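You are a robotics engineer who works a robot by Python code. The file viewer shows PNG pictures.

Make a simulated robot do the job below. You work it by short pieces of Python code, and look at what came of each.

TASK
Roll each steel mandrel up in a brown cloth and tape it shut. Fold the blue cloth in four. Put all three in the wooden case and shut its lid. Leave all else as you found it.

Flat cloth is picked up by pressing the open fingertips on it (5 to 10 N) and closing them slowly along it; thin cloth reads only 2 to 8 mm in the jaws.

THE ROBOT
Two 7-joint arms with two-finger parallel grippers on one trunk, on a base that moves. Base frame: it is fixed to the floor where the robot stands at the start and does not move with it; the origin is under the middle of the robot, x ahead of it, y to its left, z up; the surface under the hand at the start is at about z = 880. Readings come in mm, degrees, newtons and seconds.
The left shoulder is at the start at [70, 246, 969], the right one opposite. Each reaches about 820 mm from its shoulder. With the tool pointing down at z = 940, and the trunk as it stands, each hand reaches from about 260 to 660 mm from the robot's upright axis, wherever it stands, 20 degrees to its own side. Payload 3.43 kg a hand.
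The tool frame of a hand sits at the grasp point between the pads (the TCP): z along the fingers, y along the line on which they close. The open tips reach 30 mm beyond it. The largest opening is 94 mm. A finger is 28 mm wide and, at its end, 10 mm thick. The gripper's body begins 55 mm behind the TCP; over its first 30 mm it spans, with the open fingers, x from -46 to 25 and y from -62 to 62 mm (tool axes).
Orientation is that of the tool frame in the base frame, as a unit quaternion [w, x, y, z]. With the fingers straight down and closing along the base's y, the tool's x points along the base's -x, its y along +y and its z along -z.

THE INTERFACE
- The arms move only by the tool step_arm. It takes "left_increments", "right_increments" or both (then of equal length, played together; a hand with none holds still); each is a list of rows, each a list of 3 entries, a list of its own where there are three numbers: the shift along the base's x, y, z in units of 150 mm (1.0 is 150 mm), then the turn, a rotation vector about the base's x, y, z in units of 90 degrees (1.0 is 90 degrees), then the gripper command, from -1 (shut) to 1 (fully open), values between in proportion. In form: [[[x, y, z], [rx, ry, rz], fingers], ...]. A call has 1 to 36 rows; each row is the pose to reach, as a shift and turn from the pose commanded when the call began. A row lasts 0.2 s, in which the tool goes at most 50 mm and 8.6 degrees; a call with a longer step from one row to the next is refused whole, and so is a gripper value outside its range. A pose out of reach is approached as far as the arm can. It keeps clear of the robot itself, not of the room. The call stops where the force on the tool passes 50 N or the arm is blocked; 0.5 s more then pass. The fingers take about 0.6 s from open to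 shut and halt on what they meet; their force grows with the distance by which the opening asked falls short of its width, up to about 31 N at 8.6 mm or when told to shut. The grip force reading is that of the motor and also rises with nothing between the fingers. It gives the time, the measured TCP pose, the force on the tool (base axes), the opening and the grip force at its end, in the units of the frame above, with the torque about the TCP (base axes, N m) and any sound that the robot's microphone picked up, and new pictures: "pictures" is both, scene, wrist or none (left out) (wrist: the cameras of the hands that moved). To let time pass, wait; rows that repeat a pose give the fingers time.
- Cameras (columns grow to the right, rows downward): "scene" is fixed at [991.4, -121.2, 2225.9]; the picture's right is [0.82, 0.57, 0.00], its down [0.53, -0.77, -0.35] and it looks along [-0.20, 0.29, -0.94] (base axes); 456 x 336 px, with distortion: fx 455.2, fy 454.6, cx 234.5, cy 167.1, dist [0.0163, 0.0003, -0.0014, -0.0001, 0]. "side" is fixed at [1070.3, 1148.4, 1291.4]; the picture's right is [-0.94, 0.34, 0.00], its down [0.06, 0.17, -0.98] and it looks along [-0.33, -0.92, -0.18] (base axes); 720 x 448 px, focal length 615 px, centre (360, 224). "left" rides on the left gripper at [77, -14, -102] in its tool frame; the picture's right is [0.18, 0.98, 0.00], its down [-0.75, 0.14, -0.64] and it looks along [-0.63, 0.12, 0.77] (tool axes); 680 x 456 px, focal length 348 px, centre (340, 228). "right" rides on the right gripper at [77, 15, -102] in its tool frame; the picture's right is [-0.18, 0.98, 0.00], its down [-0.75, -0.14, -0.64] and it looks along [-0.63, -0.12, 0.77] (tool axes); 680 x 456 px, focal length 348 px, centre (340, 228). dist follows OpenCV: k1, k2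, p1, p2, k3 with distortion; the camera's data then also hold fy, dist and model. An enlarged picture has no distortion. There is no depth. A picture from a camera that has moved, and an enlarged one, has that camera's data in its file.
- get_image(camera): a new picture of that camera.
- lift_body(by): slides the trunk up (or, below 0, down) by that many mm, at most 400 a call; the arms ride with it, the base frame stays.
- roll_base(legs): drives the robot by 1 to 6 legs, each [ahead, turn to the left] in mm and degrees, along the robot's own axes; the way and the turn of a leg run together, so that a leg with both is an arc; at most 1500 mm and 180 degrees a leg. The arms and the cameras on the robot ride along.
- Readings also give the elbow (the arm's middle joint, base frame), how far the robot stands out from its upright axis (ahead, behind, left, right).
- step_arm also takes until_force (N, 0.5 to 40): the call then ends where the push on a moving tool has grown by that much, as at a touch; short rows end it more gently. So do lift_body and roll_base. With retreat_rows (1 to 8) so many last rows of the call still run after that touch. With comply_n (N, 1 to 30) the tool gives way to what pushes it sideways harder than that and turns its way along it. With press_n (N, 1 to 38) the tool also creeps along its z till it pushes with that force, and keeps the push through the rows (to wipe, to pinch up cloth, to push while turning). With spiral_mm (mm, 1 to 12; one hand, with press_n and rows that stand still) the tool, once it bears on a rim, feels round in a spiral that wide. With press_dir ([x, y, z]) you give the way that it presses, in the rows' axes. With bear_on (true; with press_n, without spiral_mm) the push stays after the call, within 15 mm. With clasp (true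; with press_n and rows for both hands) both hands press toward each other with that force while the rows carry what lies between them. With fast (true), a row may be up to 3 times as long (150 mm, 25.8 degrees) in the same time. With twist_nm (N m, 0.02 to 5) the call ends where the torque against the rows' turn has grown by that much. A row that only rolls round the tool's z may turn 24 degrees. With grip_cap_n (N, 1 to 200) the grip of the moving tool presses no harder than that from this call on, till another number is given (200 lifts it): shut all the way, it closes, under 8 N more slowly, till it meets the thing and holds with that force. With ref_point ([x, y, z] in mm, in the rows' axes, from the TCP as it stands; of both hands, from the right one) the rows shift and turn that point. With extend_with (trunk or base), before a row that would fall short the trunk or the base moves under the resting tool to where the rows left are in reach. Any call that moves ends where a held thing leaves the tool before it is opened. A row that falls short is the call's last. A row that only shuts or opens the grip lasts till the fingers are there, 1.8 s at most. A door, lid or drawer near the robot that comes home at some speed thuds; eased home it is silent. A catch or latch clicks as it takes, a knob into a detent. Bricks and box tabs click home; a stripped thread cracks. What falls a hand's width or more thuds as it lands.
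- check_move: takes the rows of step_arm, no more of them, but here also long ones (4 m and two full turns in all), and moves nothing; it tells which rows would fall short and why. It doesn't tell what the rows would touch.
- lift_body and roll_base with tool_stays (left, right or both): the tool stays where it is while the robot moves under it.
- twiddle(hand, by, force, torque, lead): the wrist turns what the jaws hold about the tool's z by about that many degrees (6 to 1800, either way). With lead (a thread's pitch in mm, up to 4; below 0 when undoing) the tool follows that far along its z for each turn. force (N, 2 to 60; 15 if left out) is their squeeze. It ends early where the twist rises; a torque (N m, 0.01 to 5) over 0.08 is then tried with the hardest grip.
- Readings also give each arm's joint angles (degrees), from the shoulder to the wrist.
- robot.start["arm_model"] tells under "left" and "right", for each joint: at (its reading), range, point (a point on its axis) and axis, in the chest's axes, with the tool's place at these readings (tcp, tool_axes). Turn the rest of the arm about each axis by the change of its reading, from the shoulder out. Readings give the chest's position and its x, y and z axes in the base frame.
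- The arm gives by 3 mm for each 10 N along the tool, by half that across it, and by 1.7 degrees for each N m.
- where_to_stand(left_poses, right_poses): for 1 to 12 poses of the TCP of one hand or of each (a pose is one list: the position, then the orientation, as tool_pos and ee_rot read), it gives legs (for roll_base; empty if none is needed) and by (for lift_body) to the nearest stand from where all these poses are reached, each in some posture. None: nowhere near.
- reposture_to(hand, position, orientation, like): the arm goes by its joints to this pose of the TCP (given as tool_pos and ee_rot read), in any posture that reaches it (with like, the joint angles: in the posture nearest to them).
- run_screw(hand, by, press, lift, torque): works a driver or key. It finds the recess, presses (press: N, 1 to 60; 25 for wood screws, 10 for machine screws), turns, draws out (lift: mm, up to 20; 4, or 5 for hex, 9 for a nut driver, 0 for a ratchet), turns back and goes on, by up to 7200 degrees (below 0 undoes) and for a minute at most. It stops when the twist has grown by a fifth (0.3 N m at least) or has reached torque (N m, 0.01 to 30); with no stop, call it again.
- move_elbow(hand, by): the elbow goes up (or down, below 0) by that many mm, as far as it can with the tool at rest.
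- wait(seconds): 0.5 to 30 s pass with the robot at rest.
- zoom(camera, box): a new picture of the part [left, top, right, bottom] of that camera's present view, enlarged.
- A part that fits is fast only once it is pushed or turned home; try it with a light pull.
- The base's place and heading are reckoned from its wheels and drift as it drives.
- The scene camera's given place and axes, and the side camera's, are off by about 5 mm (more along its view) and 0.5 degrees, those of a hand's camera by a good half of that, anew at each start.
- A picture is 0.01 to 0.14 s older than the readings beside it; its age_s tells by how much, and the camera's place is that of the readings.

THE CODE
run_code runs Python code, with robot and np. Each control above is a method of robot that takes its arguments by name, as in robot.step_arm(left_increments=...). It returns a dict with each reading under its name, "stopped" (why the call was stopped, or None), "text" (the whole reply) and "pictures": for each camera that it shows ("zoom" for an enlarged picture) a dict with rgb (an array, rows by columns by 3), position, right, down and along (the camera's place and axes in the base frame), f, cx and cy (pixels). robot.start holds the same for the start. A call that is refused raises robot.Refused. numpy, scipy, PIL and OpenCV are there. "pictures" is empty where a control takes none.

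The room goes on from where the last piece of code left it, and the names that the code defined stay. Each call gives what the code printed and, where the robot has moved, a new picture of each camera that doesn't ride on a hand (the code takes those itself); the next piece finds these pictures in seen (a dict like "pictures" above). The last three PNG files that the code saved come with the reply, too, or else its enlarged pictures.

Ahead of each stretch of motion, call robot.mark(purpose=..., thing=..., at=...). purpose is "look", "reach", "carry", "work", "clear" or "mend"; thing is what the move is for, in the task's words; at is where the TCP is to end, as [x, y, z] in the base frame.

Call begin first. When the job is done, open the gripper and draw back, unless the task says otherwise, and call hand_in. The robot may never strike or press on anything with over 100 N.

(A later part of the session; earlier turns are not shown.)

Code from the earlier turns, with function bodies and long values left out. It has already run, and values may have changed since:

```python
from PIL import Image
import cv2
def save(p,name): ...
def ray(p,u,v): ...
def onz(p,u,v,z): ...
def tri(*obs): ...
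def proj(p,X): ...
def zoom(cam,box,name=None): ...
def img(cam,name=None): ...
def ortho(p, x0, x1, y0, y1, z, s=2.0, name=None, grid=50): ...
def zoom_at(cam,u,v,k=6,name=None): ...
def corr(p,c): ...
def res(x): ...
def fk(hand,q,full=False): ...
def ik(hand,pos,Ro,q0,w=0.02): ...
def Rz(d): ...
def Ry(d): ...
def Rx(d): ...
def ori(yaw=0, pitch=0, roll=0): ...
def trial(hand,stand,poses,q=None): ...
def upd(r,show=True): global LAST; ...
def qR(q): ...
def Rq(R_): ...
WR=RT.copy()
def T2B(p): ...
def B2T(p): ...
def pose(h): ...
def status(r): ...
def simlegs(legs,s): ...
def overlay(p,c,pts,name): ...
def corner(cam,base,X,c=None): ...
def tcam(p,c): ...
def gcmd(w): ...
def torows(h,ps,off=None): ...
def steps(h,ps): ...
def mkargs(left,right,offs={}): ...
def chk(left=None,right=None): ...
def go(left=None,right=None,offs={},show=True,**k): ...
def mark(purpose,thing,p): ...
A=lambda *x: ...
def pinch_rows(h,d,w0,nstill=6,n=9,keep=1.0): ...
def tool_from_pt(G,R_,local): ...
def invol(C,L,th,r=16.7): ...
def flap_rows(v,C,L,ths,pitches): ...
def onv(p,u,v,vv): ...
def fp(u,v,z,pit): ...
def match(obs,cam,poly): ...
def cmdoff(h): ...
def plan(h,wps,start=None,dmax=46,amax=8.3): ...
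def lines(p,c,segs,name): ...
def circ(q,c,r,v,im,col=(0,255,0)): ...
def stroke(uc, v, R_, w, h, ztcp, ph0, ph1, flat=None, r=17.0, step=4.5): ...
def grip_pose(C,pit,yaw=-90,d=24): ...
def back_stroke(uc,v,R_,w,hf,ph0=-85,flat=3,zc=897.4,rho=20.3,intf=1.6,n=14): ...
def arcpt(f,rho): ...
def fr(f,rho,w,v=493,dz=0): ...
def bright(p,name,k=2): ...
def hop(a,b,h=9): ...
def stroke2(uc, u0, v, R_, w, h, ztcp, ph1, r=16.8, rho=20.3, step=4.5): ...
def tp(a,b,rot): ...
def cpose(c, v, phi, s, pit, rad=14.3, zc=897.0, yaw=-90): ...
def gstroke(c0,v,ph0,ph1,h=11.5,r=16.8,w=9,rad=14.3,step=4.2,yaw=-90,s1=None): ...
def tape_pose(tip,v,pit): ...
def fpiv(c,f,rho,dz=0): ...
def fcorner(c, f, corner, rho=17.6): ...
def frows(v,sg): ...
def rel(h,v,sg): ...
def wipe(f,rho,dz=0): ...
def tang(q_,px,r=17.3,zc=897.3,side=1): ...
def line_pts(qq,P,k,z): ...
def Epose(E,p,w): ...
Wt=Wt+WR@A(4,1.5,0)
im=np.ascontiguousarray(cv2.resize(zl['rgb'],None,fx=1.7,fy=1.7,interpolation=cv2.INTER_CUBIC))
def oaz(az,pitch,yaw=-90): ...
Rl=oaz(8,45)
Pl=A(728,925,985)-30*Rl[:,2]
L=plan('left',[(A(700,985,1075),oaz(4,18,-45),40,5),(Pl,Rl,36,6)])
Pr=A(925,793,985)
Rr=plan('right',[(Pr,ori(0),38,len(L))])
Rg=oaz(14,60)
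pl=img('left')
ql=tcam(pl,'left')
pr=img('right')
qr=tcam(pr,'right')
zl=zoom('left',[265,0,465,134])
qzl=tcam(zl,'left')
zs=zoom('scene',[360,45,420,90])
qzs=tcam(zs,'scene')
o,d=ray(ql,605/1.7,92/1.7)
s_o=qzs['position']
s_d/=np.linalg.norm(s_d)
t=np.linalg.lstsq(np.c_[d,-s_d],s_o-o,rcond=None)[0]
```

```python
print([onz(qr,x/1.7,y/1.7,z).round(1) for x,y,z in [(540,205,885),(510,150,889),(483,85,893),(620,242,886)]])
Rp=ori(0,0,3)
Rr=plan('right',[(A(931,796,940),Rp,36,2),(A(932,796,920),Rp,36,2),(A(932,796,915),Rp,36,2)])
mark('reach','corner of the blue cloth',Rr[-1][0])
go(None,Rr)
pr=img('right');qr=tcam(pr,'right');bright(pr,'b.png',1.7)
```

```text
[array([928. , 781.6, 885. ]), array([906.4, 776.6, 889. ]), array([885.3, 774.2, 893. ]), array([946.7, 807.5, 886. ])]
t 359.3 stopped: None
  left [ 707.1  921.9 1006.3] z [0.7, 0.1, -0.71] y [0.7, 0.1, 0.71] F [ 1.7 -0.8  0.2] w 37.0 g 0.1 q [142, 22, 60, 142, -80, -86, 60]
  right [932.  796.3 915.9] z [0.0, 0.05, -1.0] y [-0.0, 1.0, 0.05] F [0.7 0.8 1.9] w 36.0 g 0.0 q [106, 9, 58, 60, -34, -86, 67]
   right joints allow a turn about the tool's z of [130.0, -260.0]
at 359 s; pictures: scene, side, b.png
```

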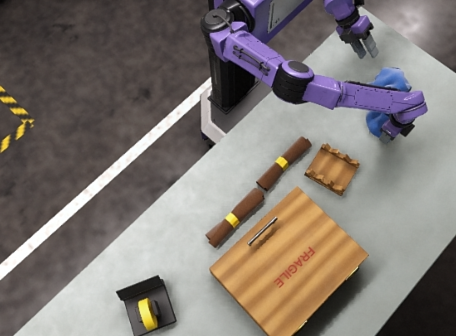

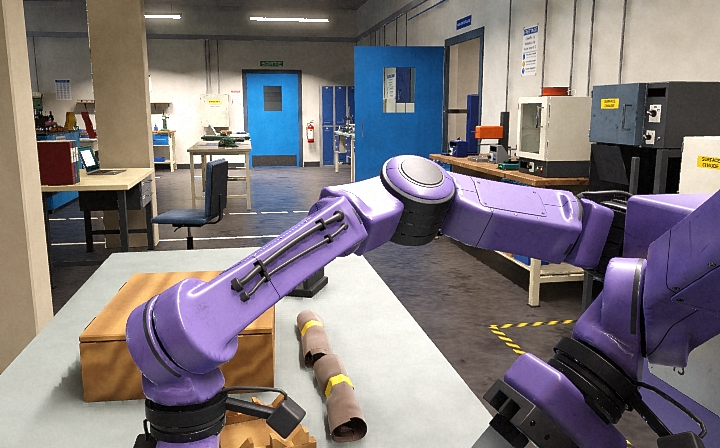

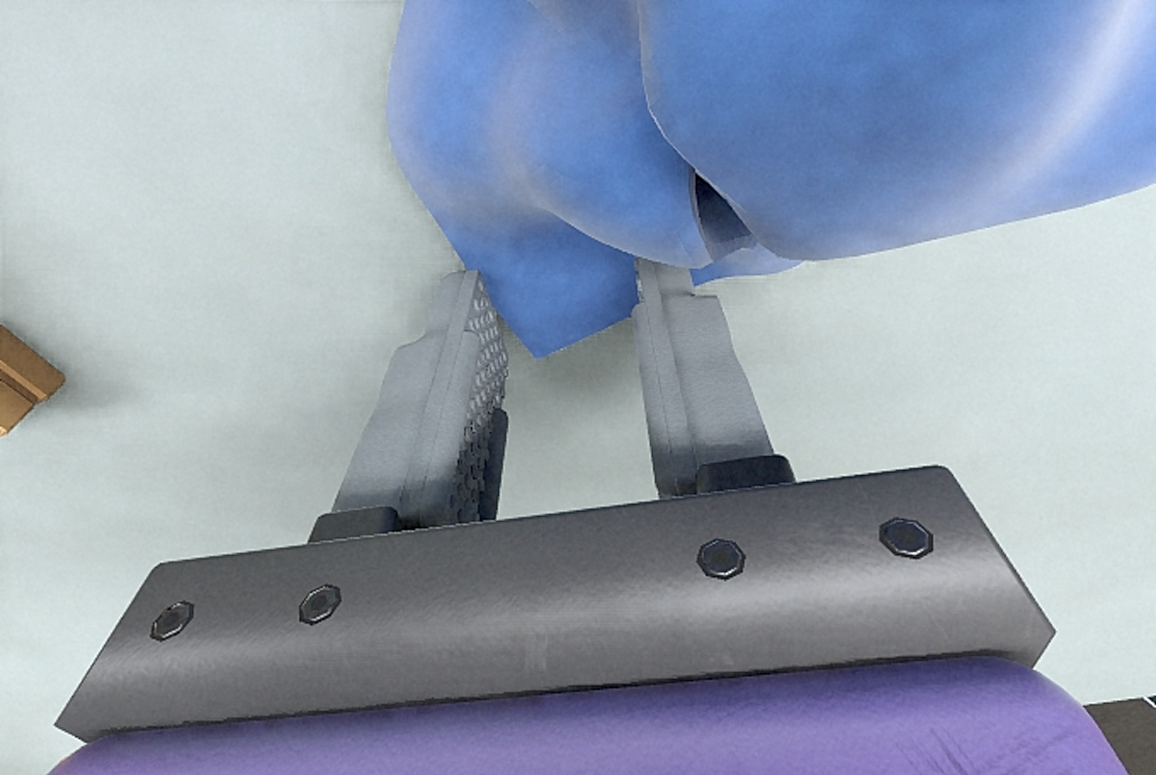

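```python
rr=pinch_rows('right',A(0,1,0),36,nstill=5,n=8,keep=0.6)
mark('work','pinch the corner of the blue cloth',rr[-1][0])
go(None,rr,press_n=7)
pr=img('right');qr=tcam(pr,'right');bright(pr,'b.png',1.7)
```

```text
t 363.0 stopped: None
  left [ 706.6  921.7 1006.6] z [0.7, 0.1, -0.71] y [0.7, 0.1, 0.71] F [ 1.9 -0.8  0.3] w 37.0 g 0.1 q [142, 22, 60, 142, -80, -86, 60]
  right [931.8 805.5 913.5] z [-0.0, 0.05, -1.0] y [-0.0, 1.0, 0.05] F [-0.  -0.6  6.7] w 4.3 g 30.9 q [105, 7, 58, 58, -33, -86, 67]
   left_mean force [1.63, -1.14, 0.24]
   right_mean force [0.01, -0.75, 6.6]
   right joints allow a turn about the tool's z of [130.0, -250.0]
at 363 s; pictures: scene, side, b.png
```

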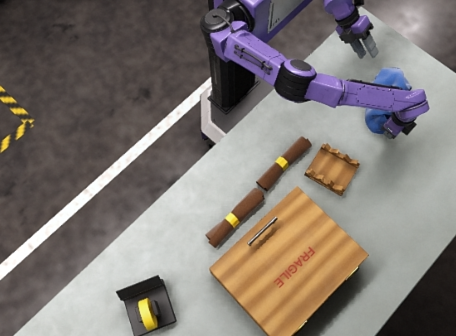

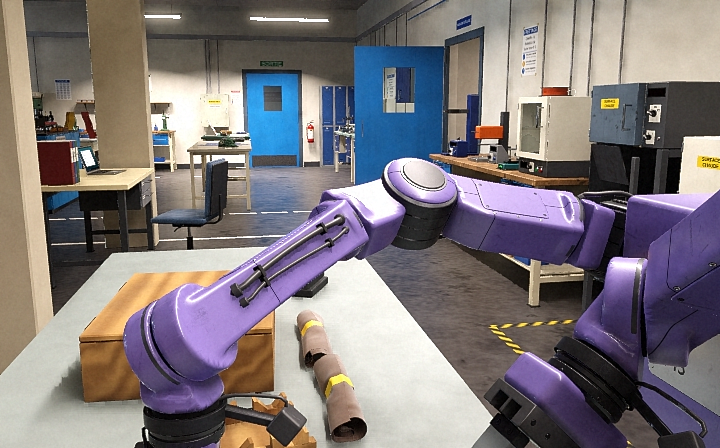

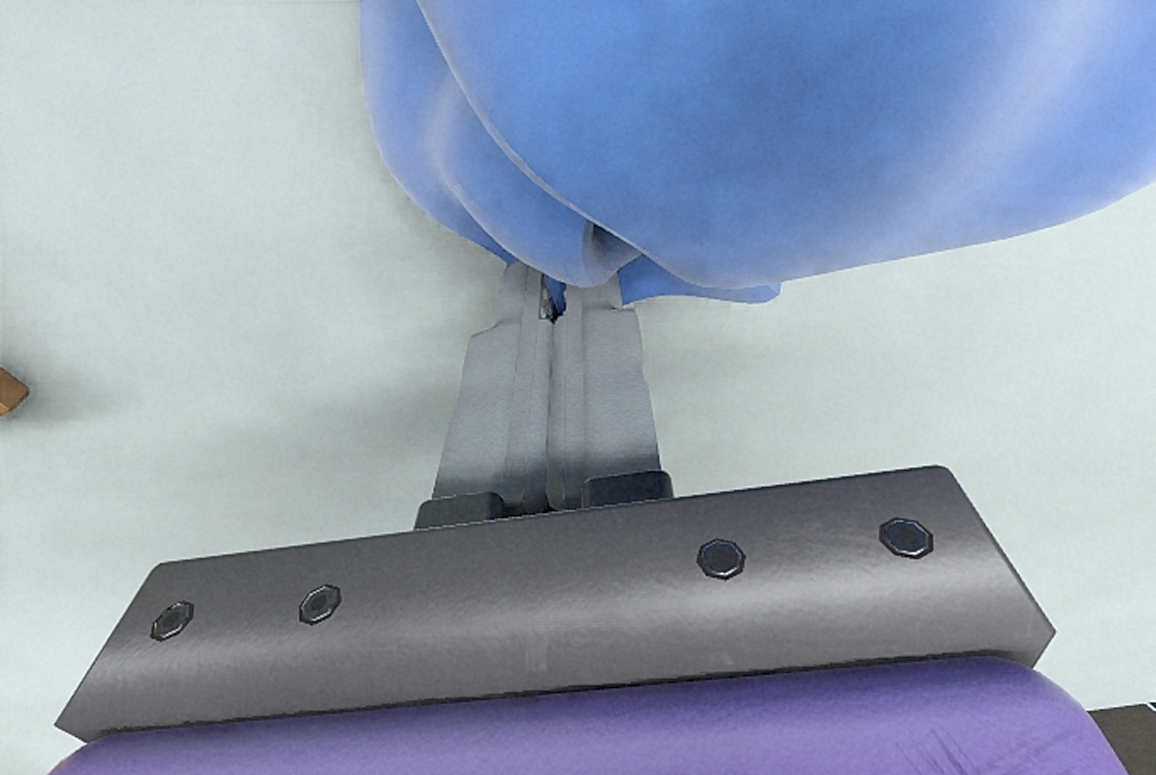

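```python
pR,RR=pose('right')
def tipp(t,R_): return A(*t)-30*R_[:,2]
W=[((930,806,915),ori(-3,2,3),2),((905,815,1010),ori(-20,10,3),3),((860,835,1160),ori(-55,22,3),5),((825,825,1300),ori(-80,33,3),5),((815,815,1370),ori(-90,38,3),4)]
Rr=plan('right',[(tipp(t,R_),R_,0,n) for t,R_,n in W])
Rl=oaz(-25,40)
L=plan('left',[(A(700,985,1040),oaz(-8,42),37,4),(A(725,1030,1060),Rl,37,5)])
L+=[L[-1]]*(len(Rr)-len(L))
chk(L,Rr)
mark('work','lift the blue cloth by its corner to unravel it',Rr[-1][0])
go(L,Rr,offs={'right':A(0,0,-2)})
pl=img('left');ql=tcam(pl,'left');bright(pl,'a.png',1.3)
pr=img('right');qr=tcam(pr,'right');bright(pr,'b.png',1.3)
```

```text
left 19 rows, max step (np.float64(23.9), 5.4)
right 19 rows, max step (np.float64(36.2), 7.9)
left hand would fall short: row 2, 3, 4, 5, 6, 7, 8, 9, 10, 11, 12, 13, 14, 15, 16, 17, 18, 19 (row 2: joint 4 at its end (1 is at the shoulder); short by 16.0 mm and 3.0 degrees; the last pose is in reach with the trunk moved by -50.0 mm; with extend_with the robot looks for a place from which the rows are in reach)
t 364.0 stopped: None
  left [ 706.4  933.3 1012.9] z [0.7, 0.06, -0.72] y [0.71, 0.07, 0.7] F [ 2.1 -1.1  0.7] w 37.0 g 0.2 q [143, 28, 59, 144, -81, -85, 55]
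  right [928.9 804.8 943. ] z [0.03, 0.05, -1.0] y [0.05, 1.0, 0.05] F [1.  0.4 0.2] w 4.3 g 30.7 q [110, 8, 57, 63, -32, -85, 72]
   left hand out of reach, approached as far as the arm can row 2 (row 2: joint 4 at its end (1 is at the shoulder); short by 16.0 mm and 3.0 degrees)
   left joints allow a turn about the tool's z of [230.0, -120.0]
   right joints allow a turn about the tool's z of [130.0, -260.0]
at 364 s; pictures: scene, side, a.png, b.png
```

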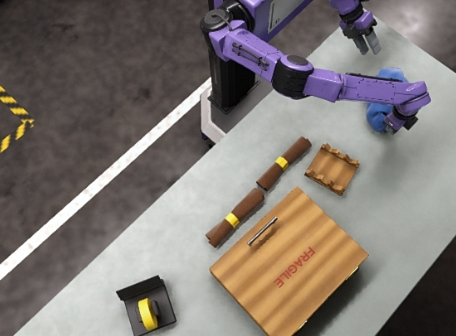

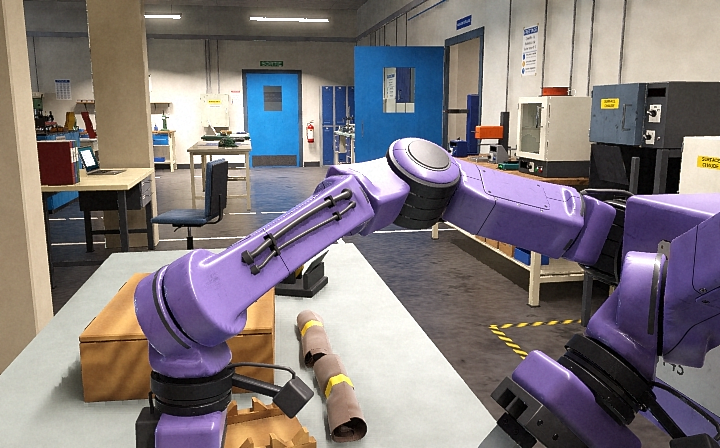

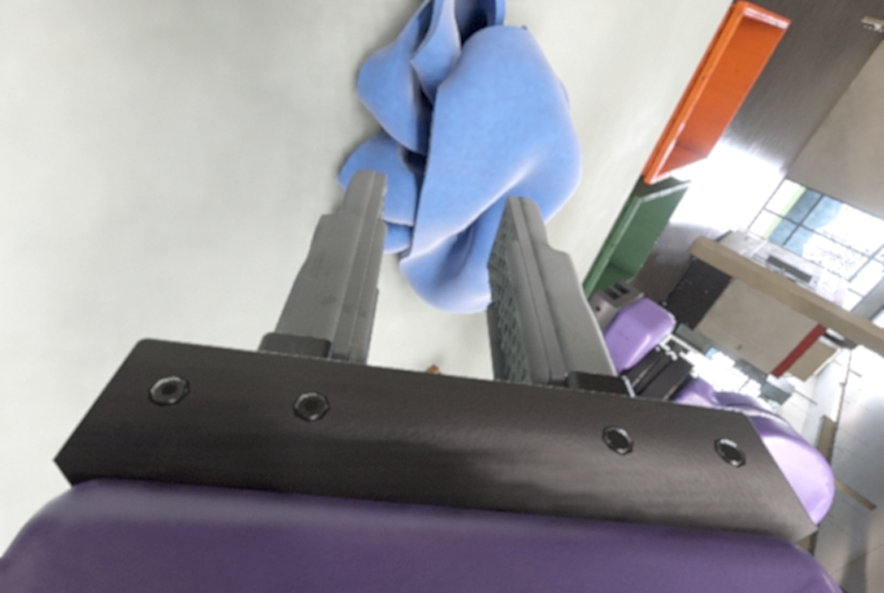

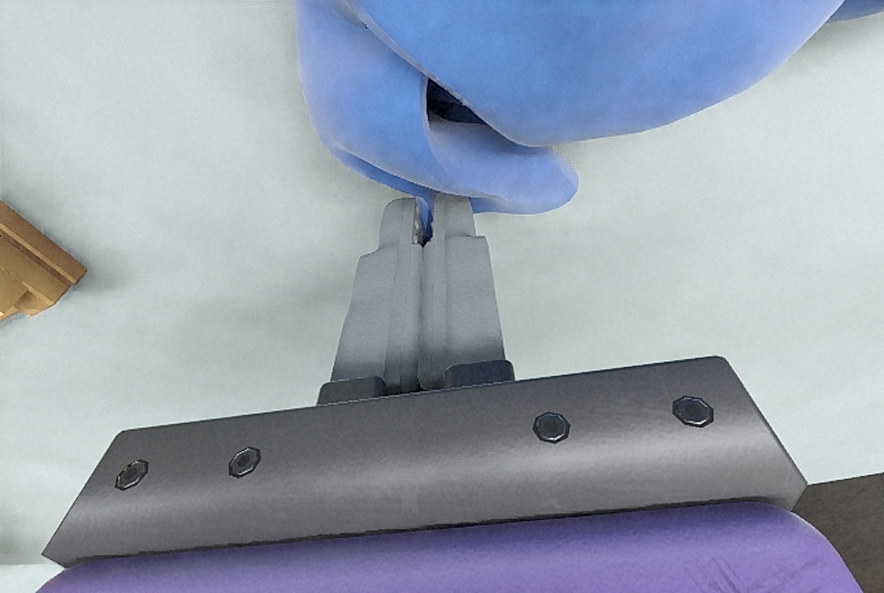

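```python
def ok(L=None,R=None):
    r=robot.check_move(**mkargs(L,R,{}));t=r['text']
    good='every row is in reach' in t and 'short' not in t
    if not good: print(t[:700])
    return good
def pad(L,R):
    n=max(len(L),len(R));return L+[L[-1]]*(n-len(L)),R+[R[-1]]*(n-len(R))
W=[((905,815,1010),ori(-20,10,3),3),((860,835,1160),ori(-55,22,3),5),((825,825,1300),ori(-80,33,3),5),((815,815,1370),ori(-90,38,3),4)]
Rr=plan('right',[(tipp(t,R_),R_,0,n) for t,R_,n in W])
L=plan('left',[(A(708,965,1030),ori(-90,28,-8),37,3),(A(715,1020,1055),ori(-90,8,-25),37,5)])
L,Rr=pad(L,Rr)
if ok(L,Rr):
    mark('work','lift the blue cloth by its corner to unravel it',Rr[-1][0])
    go(L,Rr)
    pl=img('left');ql=tcam(pl,'left');bright(pl,'a.png',1.3)
    pr=img('right');qr=tcam(pr,'right');bright(pr,'b.png',1.3)
```

```text
t 368.1 stopped: None
  left [ 714.9 1020.3 1055.2] z [0.14, -0.42, -0.9] y [0.99, 0.05, 0.13] F [ 0.3  0.1 -0.4] w 37.0 g 0.0 q [137, 72, 61, 131, -39, -81, -11]
  right [ 796.1  814.1 1394.6] z [0.61, 0.04, -0.79] y [0.79, -0.03, 0.61] F [ 1.  -1.8 -2.4] w 4.3 g 30.8 q [170, 6, 51, 68, -8, -97, 164]
   left joints allow a turn about the tool's z of [170.0, -200.0]
   right joints allow a turn about the tool's z of [0.0, -360.0]
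at 368 s; pictures: scene, side, a.png, b.png
```

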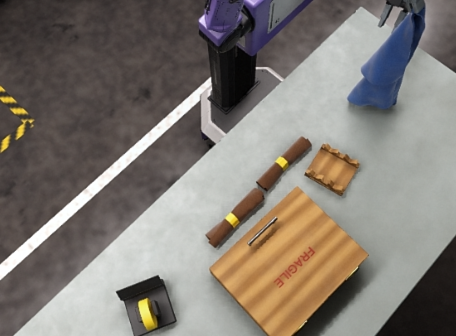

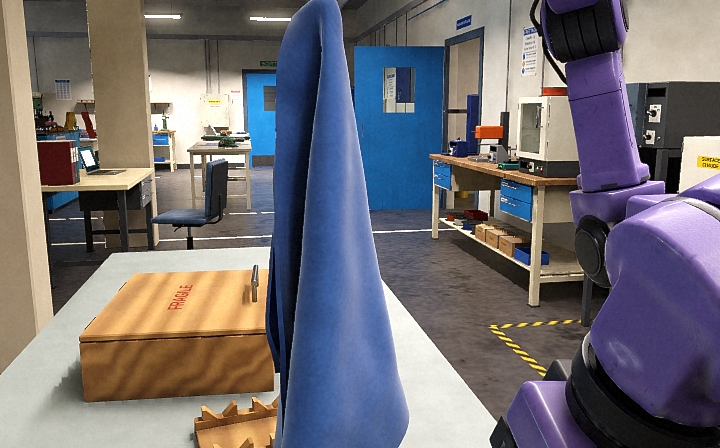

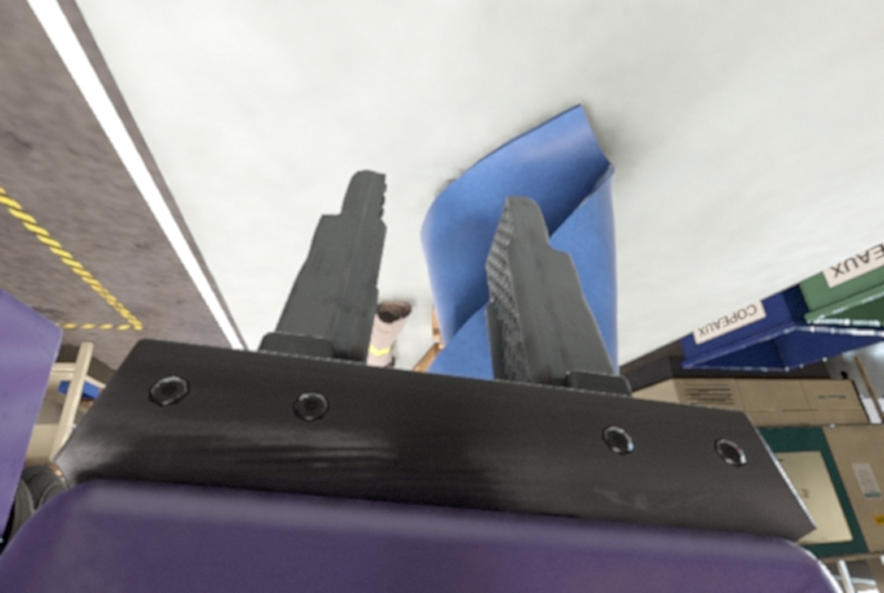

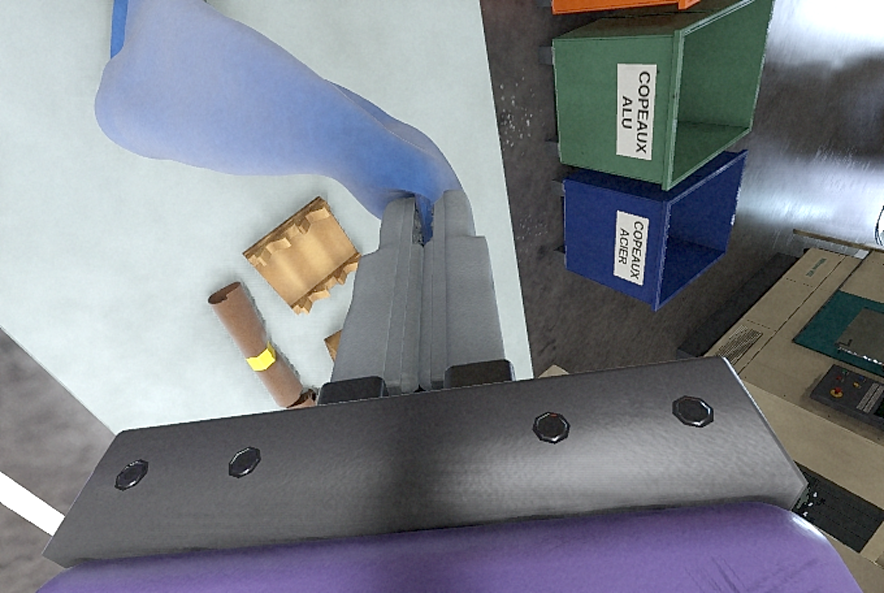

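```python
zs=zoom('scene',[330,20,440,120]);qzs=tcam(zs,'scene');bright(zs,'a.png',2.2)
zd=zoom('side',[200,250,480,448]);qzd=tcam(zd,'side');bright(zd,'b.png',1.7)
zl=zoom('left',[280,60,520,300]);qzl=tcam(zl,'left');bright(zl,'c.png',1.7)
print(onz(ql,581/1.3,104/1.3,883))
```

```text
[836.8 939.3 883. ]
at 372 s; pictures: a.png, b.png, c.png
```

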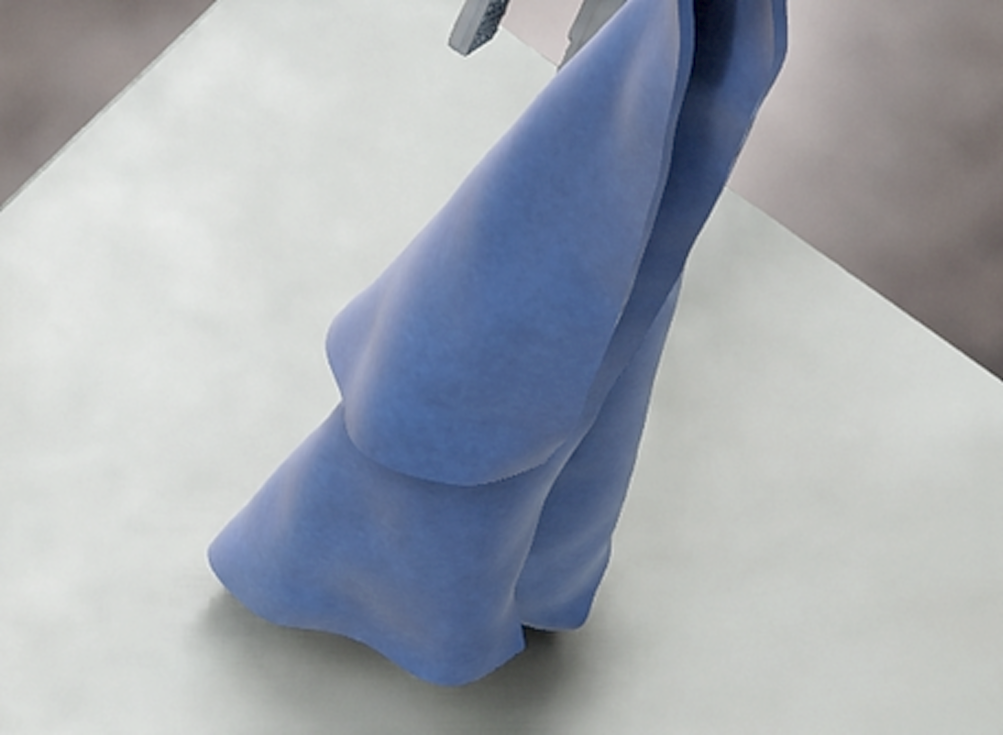

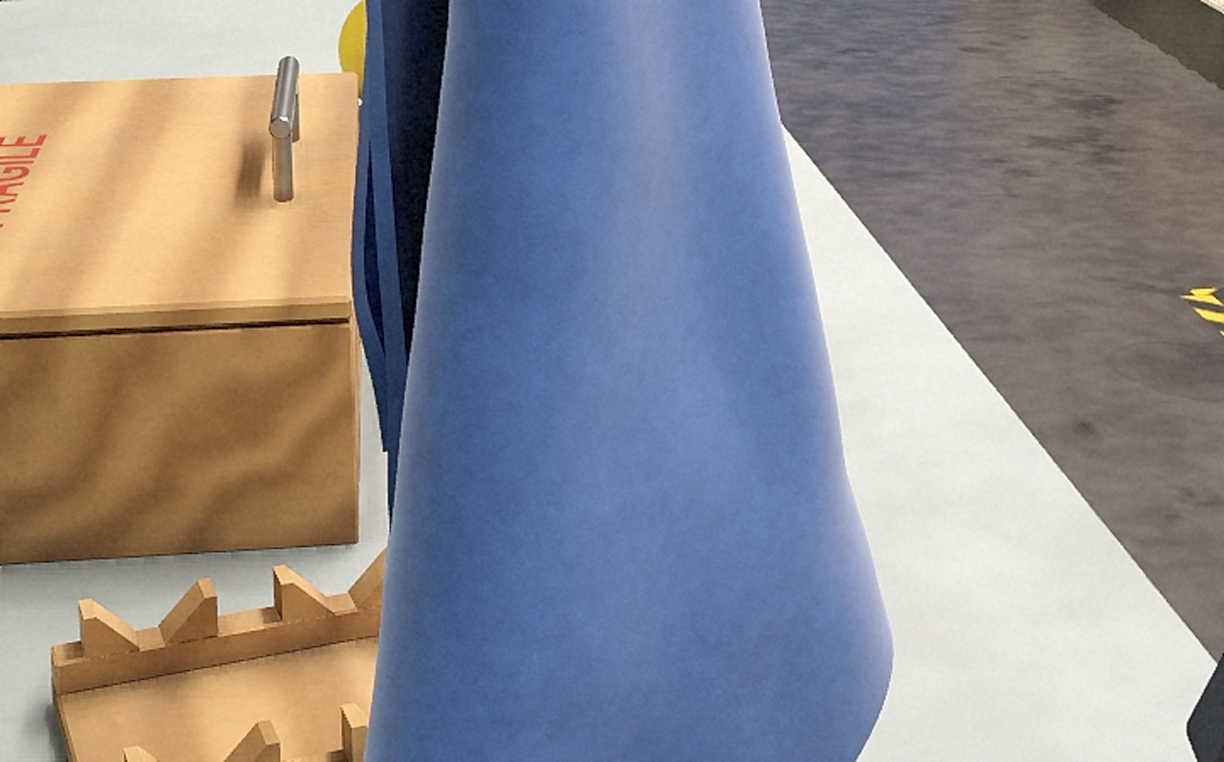

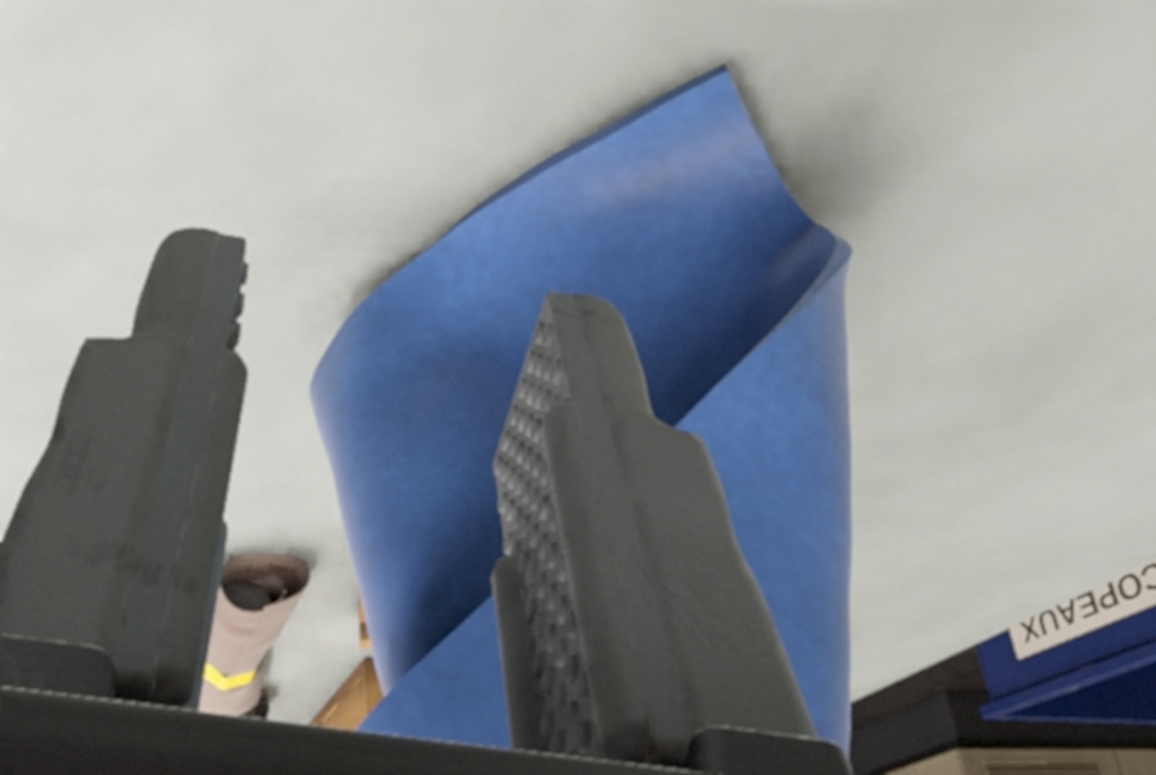

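```python
zd2=zoom('side',[220,0,400,200]);bright(zd2,'a.png',1.7)
zd3=zoom('side',[230,190,330,400]);qzd3=tcam(zd3,'side');im=np.clip(zd3['rgb'].astype(float)*2.2,0,255).astype('u1');Image.fromarray(im).resize((1224,762)).save('b.png')
zs2=zoom('scene',[380,0,440,60]);im=np.clip(zs2['rgb'].astype(float)*1.5,0,255).astype('u1');Image.fromarray(im).resize((1003,735)).save('c.png')
print(tri((qzs,565/2.2,445/2.2),(qzd,385/1.7,452/1.7)))
```

```text
(array([ 849.9,  833.2, 1087.4]), [0.7, 0.7])
at 373 s; pictures: a.png, b.png, c.png
```

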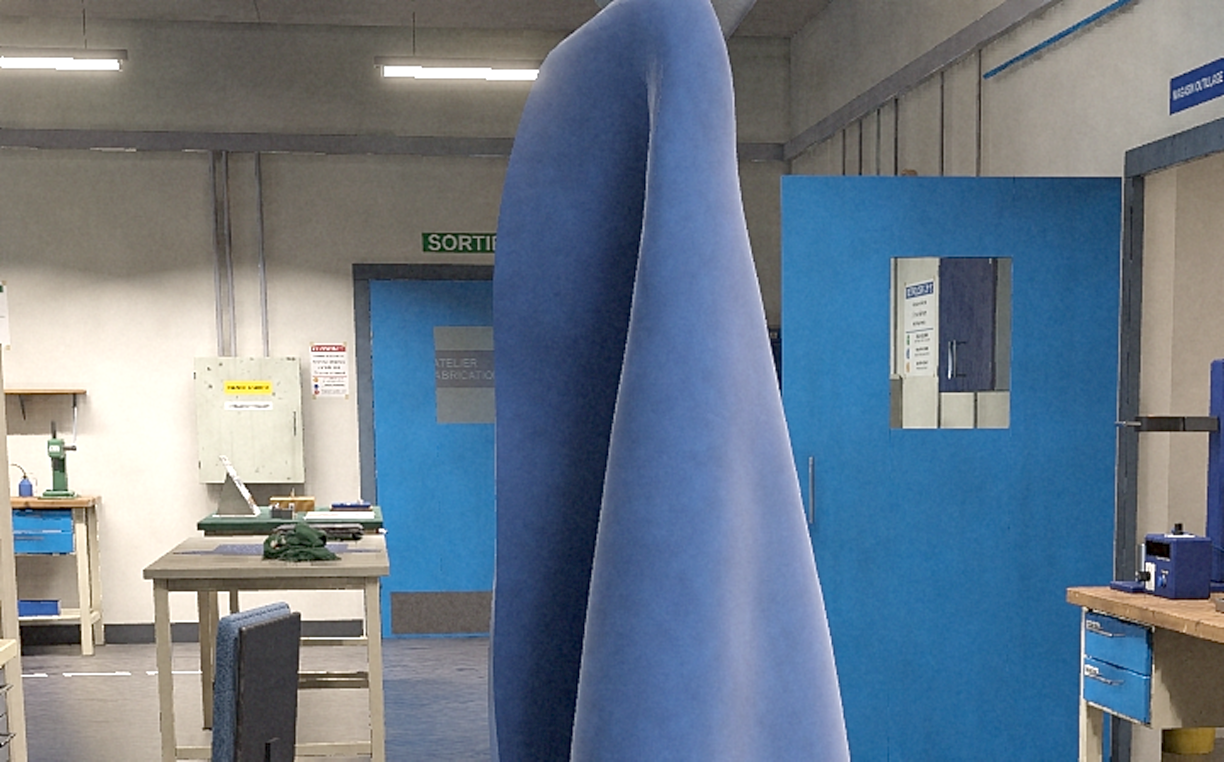

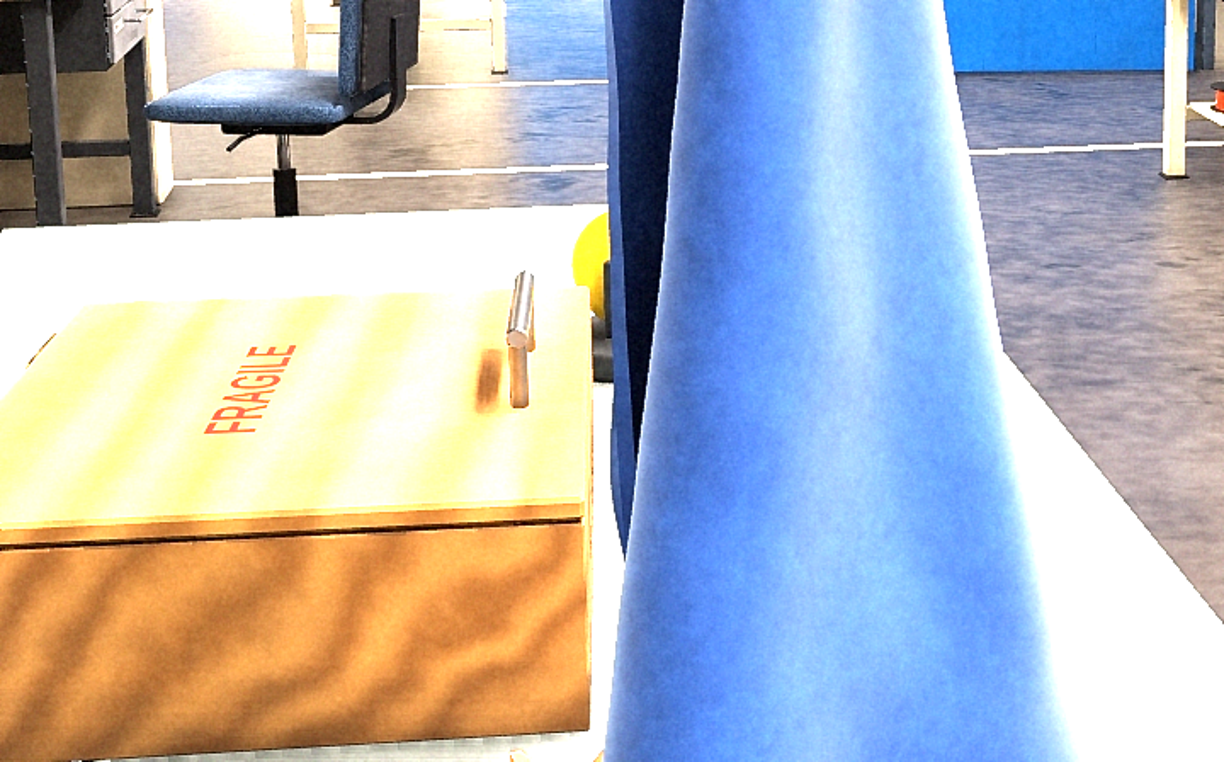

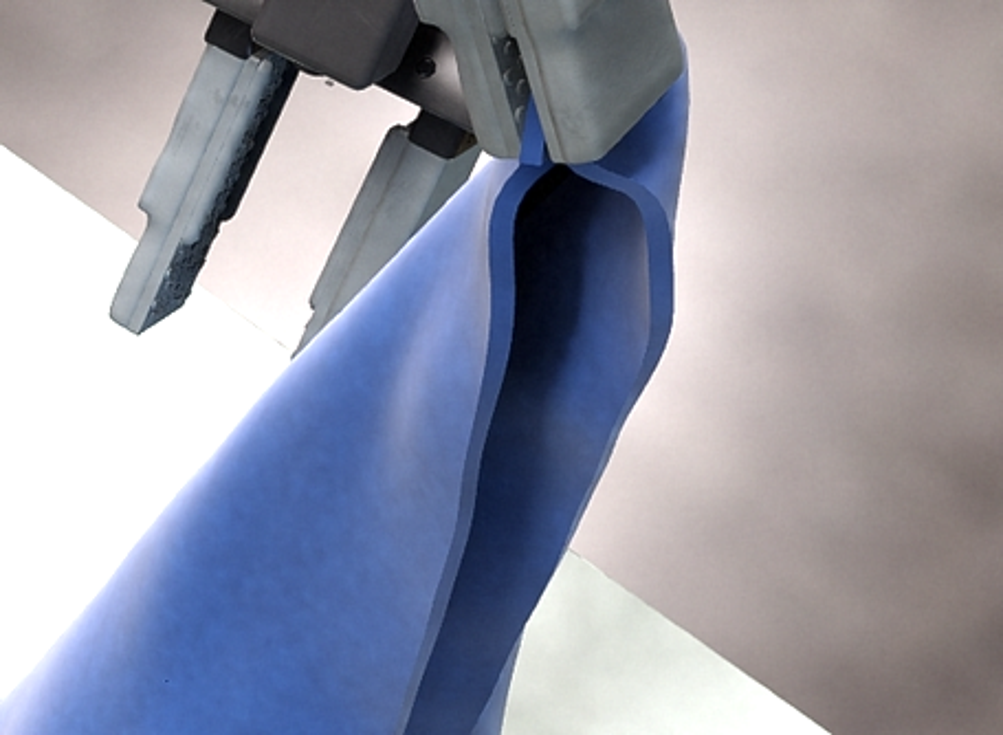

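```python
zs=zoom('scene',[345,35,425,115]);qzs=tcam(zs,'scene');Image.fromarray(np.clip(zs['rgb'].astype(float)*1.5,0,255).astype('u1')).resize((1003,735)).save('a.png')
zd=zoom('side',[200,250,480,448]);qzd=tcam(zd,'side');Image.fromarray(np.clip(zd['rgb'].astype(float)*1.7,0,255).astype('u1')).resize((1224,762)).save('b.png')
zr=zoom('right',[40,0,380,226]);qzr=tcam(zr,'right');bright(zr,'c.png',1.5)
```

```text
at 373 s; pictures: a.png, b.png, c.png
```

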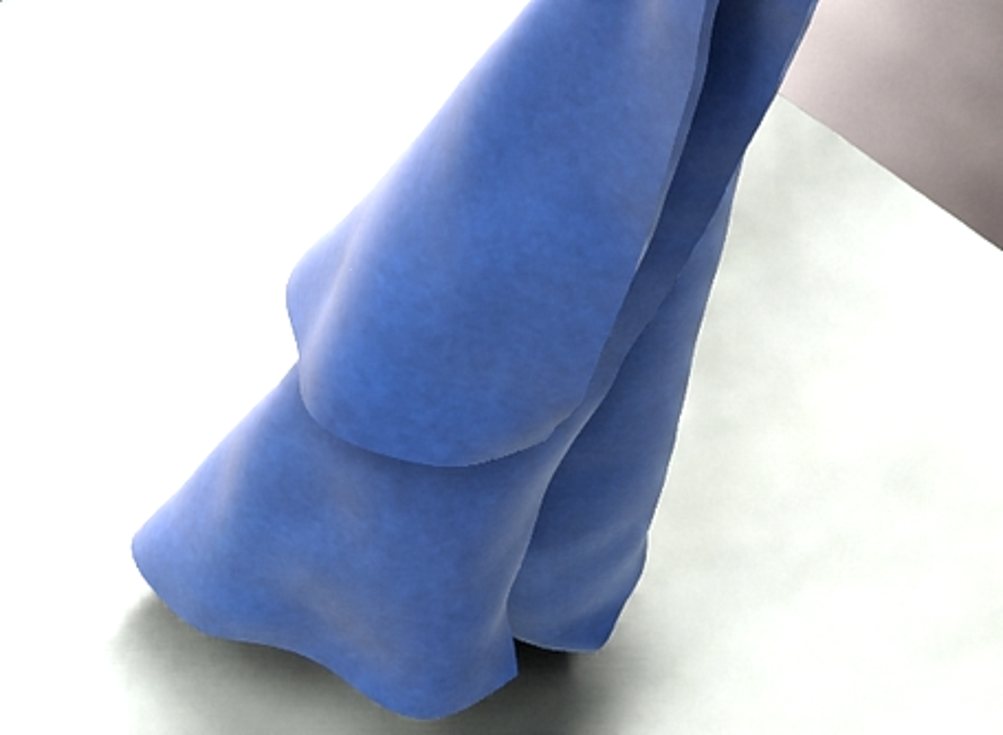

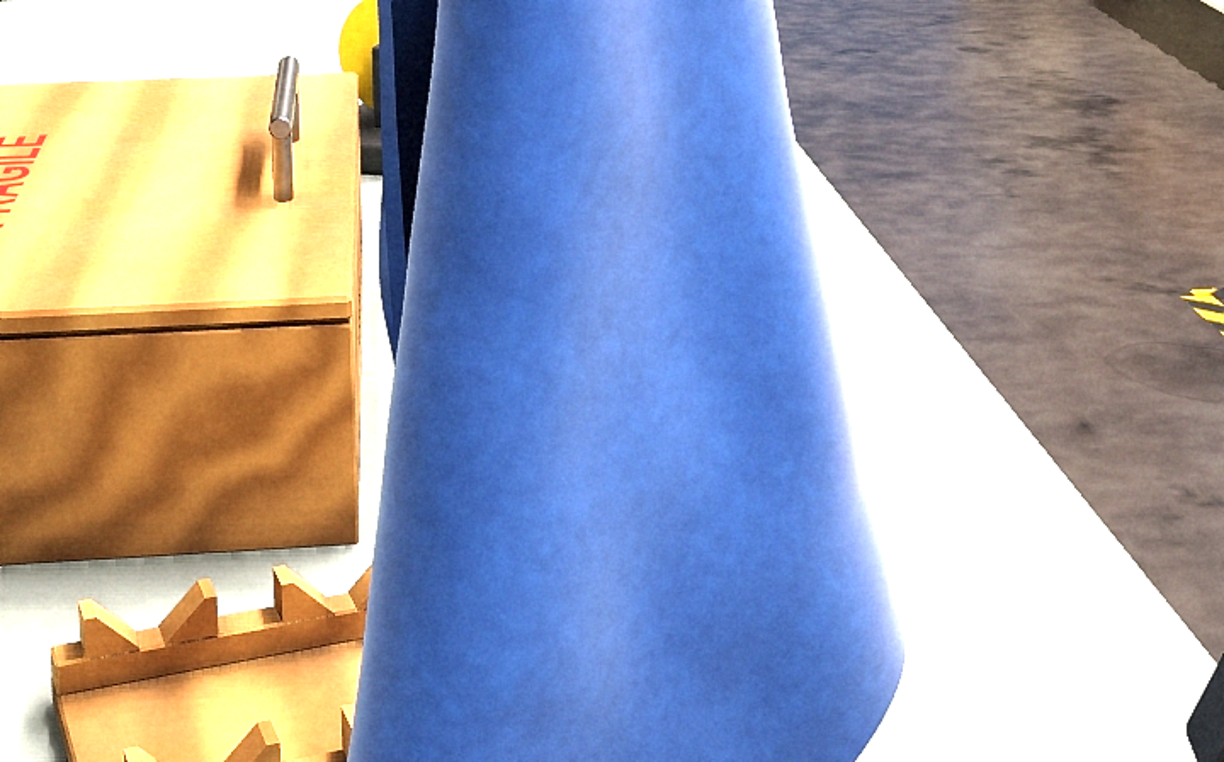

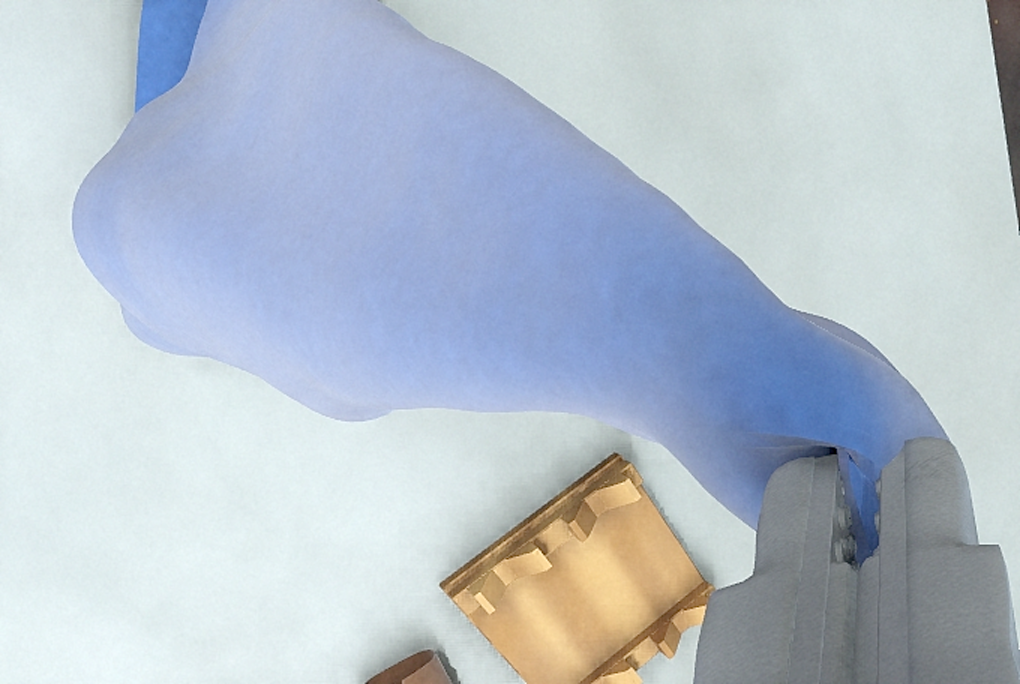

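```python
pR,RR=pose('right');G=pR+30*RR[:,2];print(G)
k=1003/456
for nm,px in [('Cb',(515,678)),('E4 mid',(420,718)),('E4 near',(135,545)),('fold bottom',(600,650)),('Ca',(550,440))]:
    print(nm,[(z,onz(qzs,px[0]/k,px[1]/k,z).round(0)[:2].tolist(),round(np.linalg.norm(onz(qzs,px[0]/k,px[1]/k,z)-G))) for z in ((884,900,920,940,960) if nm!='Ca' else (1060,1087))])
pl=img('left');ql=tcam(pl,'left')
zl=zoom('left',[280,60,520,300]);qzl=tcam(zl,'left');bright(zl,'c.png',1.7)
for nm,px in [('C3',(725,65)),('E4',(530,175)),('E4b',(380,285)),('E3',(785,190))]: print(nm,onz(qzl,px[0]/1.7,px[1]/1.7,884).round(1))
```

```text
[ 814.5  815.2 1371. ]
Cb [(884, [870.0, 875.0], 494), (900, [871.0, 865.0], 477), (920, [873.0, 852.0], 456), (940, [875.0, 840.0], 436), (960, [877.0, 827.0], 416)]
E4 mid [(884, [855.0, 839.0], 489), (900, [857.0, 829.0], 473), (920, [859.0, 817.0], 453), (940, [861.0, 805.0], 434), (960, [863.0, 793.0], 414)]
E4 near [(884, [738.0, 823.0], 493), (900, [741.0, 814.0], 477), (920, [745.0, 802.0], 456), (940, [749.0, 790.0], 437), (960, [753.0, 779.0], 417)]
fold bottom [(884, [885.0, 904.0], 500), (900, [886.0, 894.0], 483), (920, [888.0, 881.0], 462), (940, [890.0, 868.0], 441), (960, [891.0, 855.0], 420)]
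Ca [(1060, [843.0, 840.0], 313), (1087, [847.0, 821.0], 286)]
C3 [834.9 939.9 884. ]
E4 [797.7 892.1 884. ]
E4b [765.6 834.1 884. ]
E3 [877.3 898.8 884. ]
at 373 s; pictures: c.png
```

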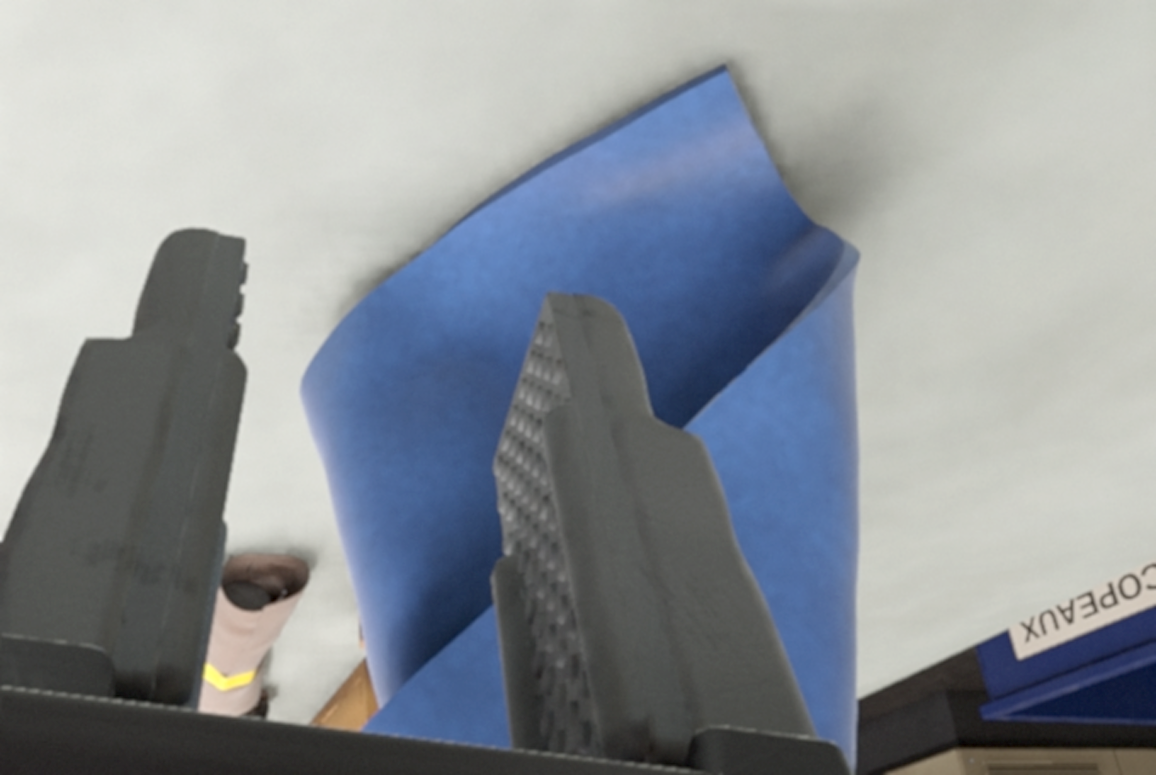

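```python
Rl=ori(-90,0,-5)
L=plan('left',[(tipp((800,975,950),Rl),ori(-90,2,-10),33,3),(tipp((833,940,905),Rl),Rl,33,2),(tipp((834,914,894),Rl),Rl,33,2),(tipp((834,911,888),Rl),Rl,33,2)])
Rm=ori(-80,36,8)
Rr=plan('right',[(tipp((815,768,1348),Rm),Rm,0,6)])
L,Rr=pad(L,Rr)
if ok(L,Rr):
    mark('reach','diagonal corner of the blue cloth',L[-1][0])
    go(L,Rr)
    pl=img('left');ql=tcam(pl,'left');bright(pl,'a.png',1.5)
```

```text
t 375.5 stopped: None
  left [834.1 913.5 917.4] z [-0.01, -0.08, -1.0] y [1.0, 0.0, -0.01] F [ 0.2  0.4 -0.5] w 32.7 g 0.2 q [114, 24, 59, 93, -43, -77, -10]
  right [ 798.2  764.3 1371.5] z [0.59, 0.11, -0.8] y [0.8, 0.09, 0.6] F [ 1.3 -1.4 -2.4] w 4.3 g 30.8 q [170, 19, 52, 79, -13, -93, 155]
   left joints allow a turn about the tool's z of [180.0, -230.0]
   right joints allow a turn about the tool's z of [10.0, -360.0]
at 375 s; pictures: scene, side, a.png
```

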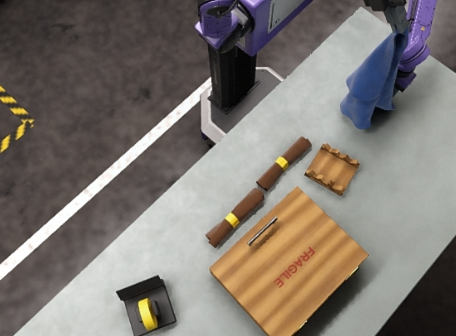

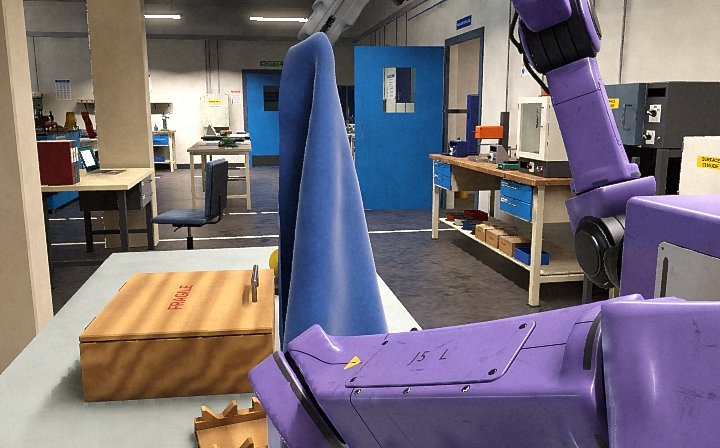

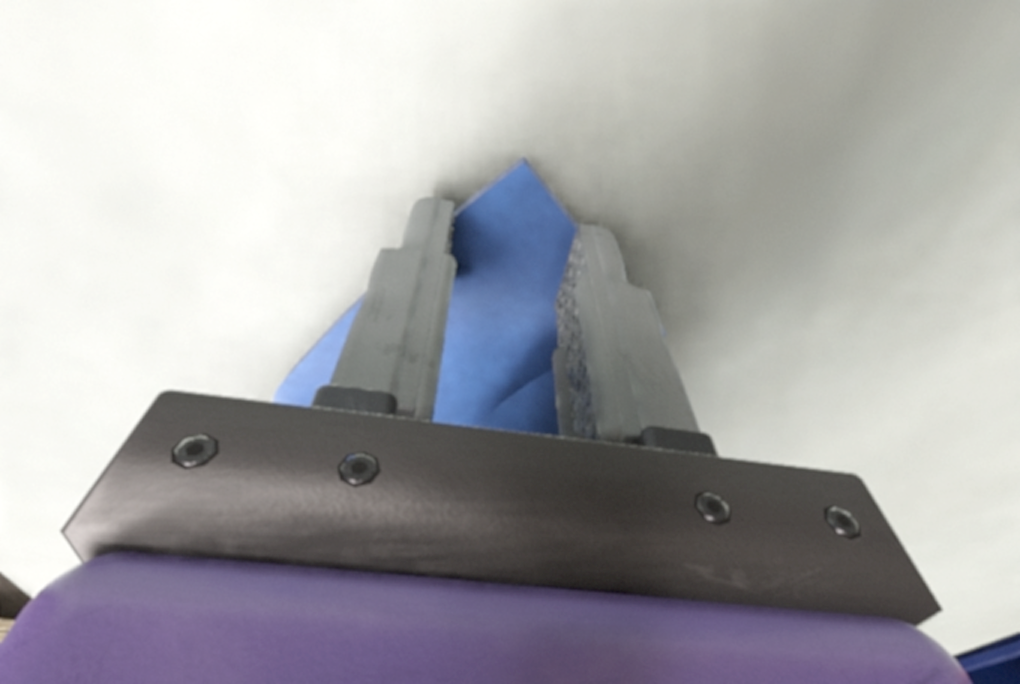

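```python
rr=pinch_rows('left',A(0,0,0),33,nstill=5,n=7,keep=0)
mark('work','pinch the diagonal corner of the blue cloth',rr[-1][0])
go(rr,None,press_n=7)
pl=img('left');ql=tcam(pl,'left');bright(pl,'a.png',1.5)
```

```text
t 383.5 stopped: None
  left [834.5 912.7 913.5] z [-0.0, -0.08, -1.0] y [1.0, 0.0, -0.0] F [-0.8  1.5  6.8] w 5.9 g 6.6 q [114, 23, 58, 93, -44, -76, -10]
  right [ 797.3  764.3 1371.9] z [0.59, 0.11, -0.8] y [0.8, 0.09, 0.6] F [ 0.7 -1.5 -1.9] w 4.3 g 30.5 q [170, 19, 52, 79, -13, -93, 155]
   left_mean force [-0.24, 1.21, 6.45]
   right_mean force [0.75, -1.66, -2.02]
   left joints allow a turn about the tool's z of [180.0, -230.0]
at 384 s; pictures: scene, side, a.png
```

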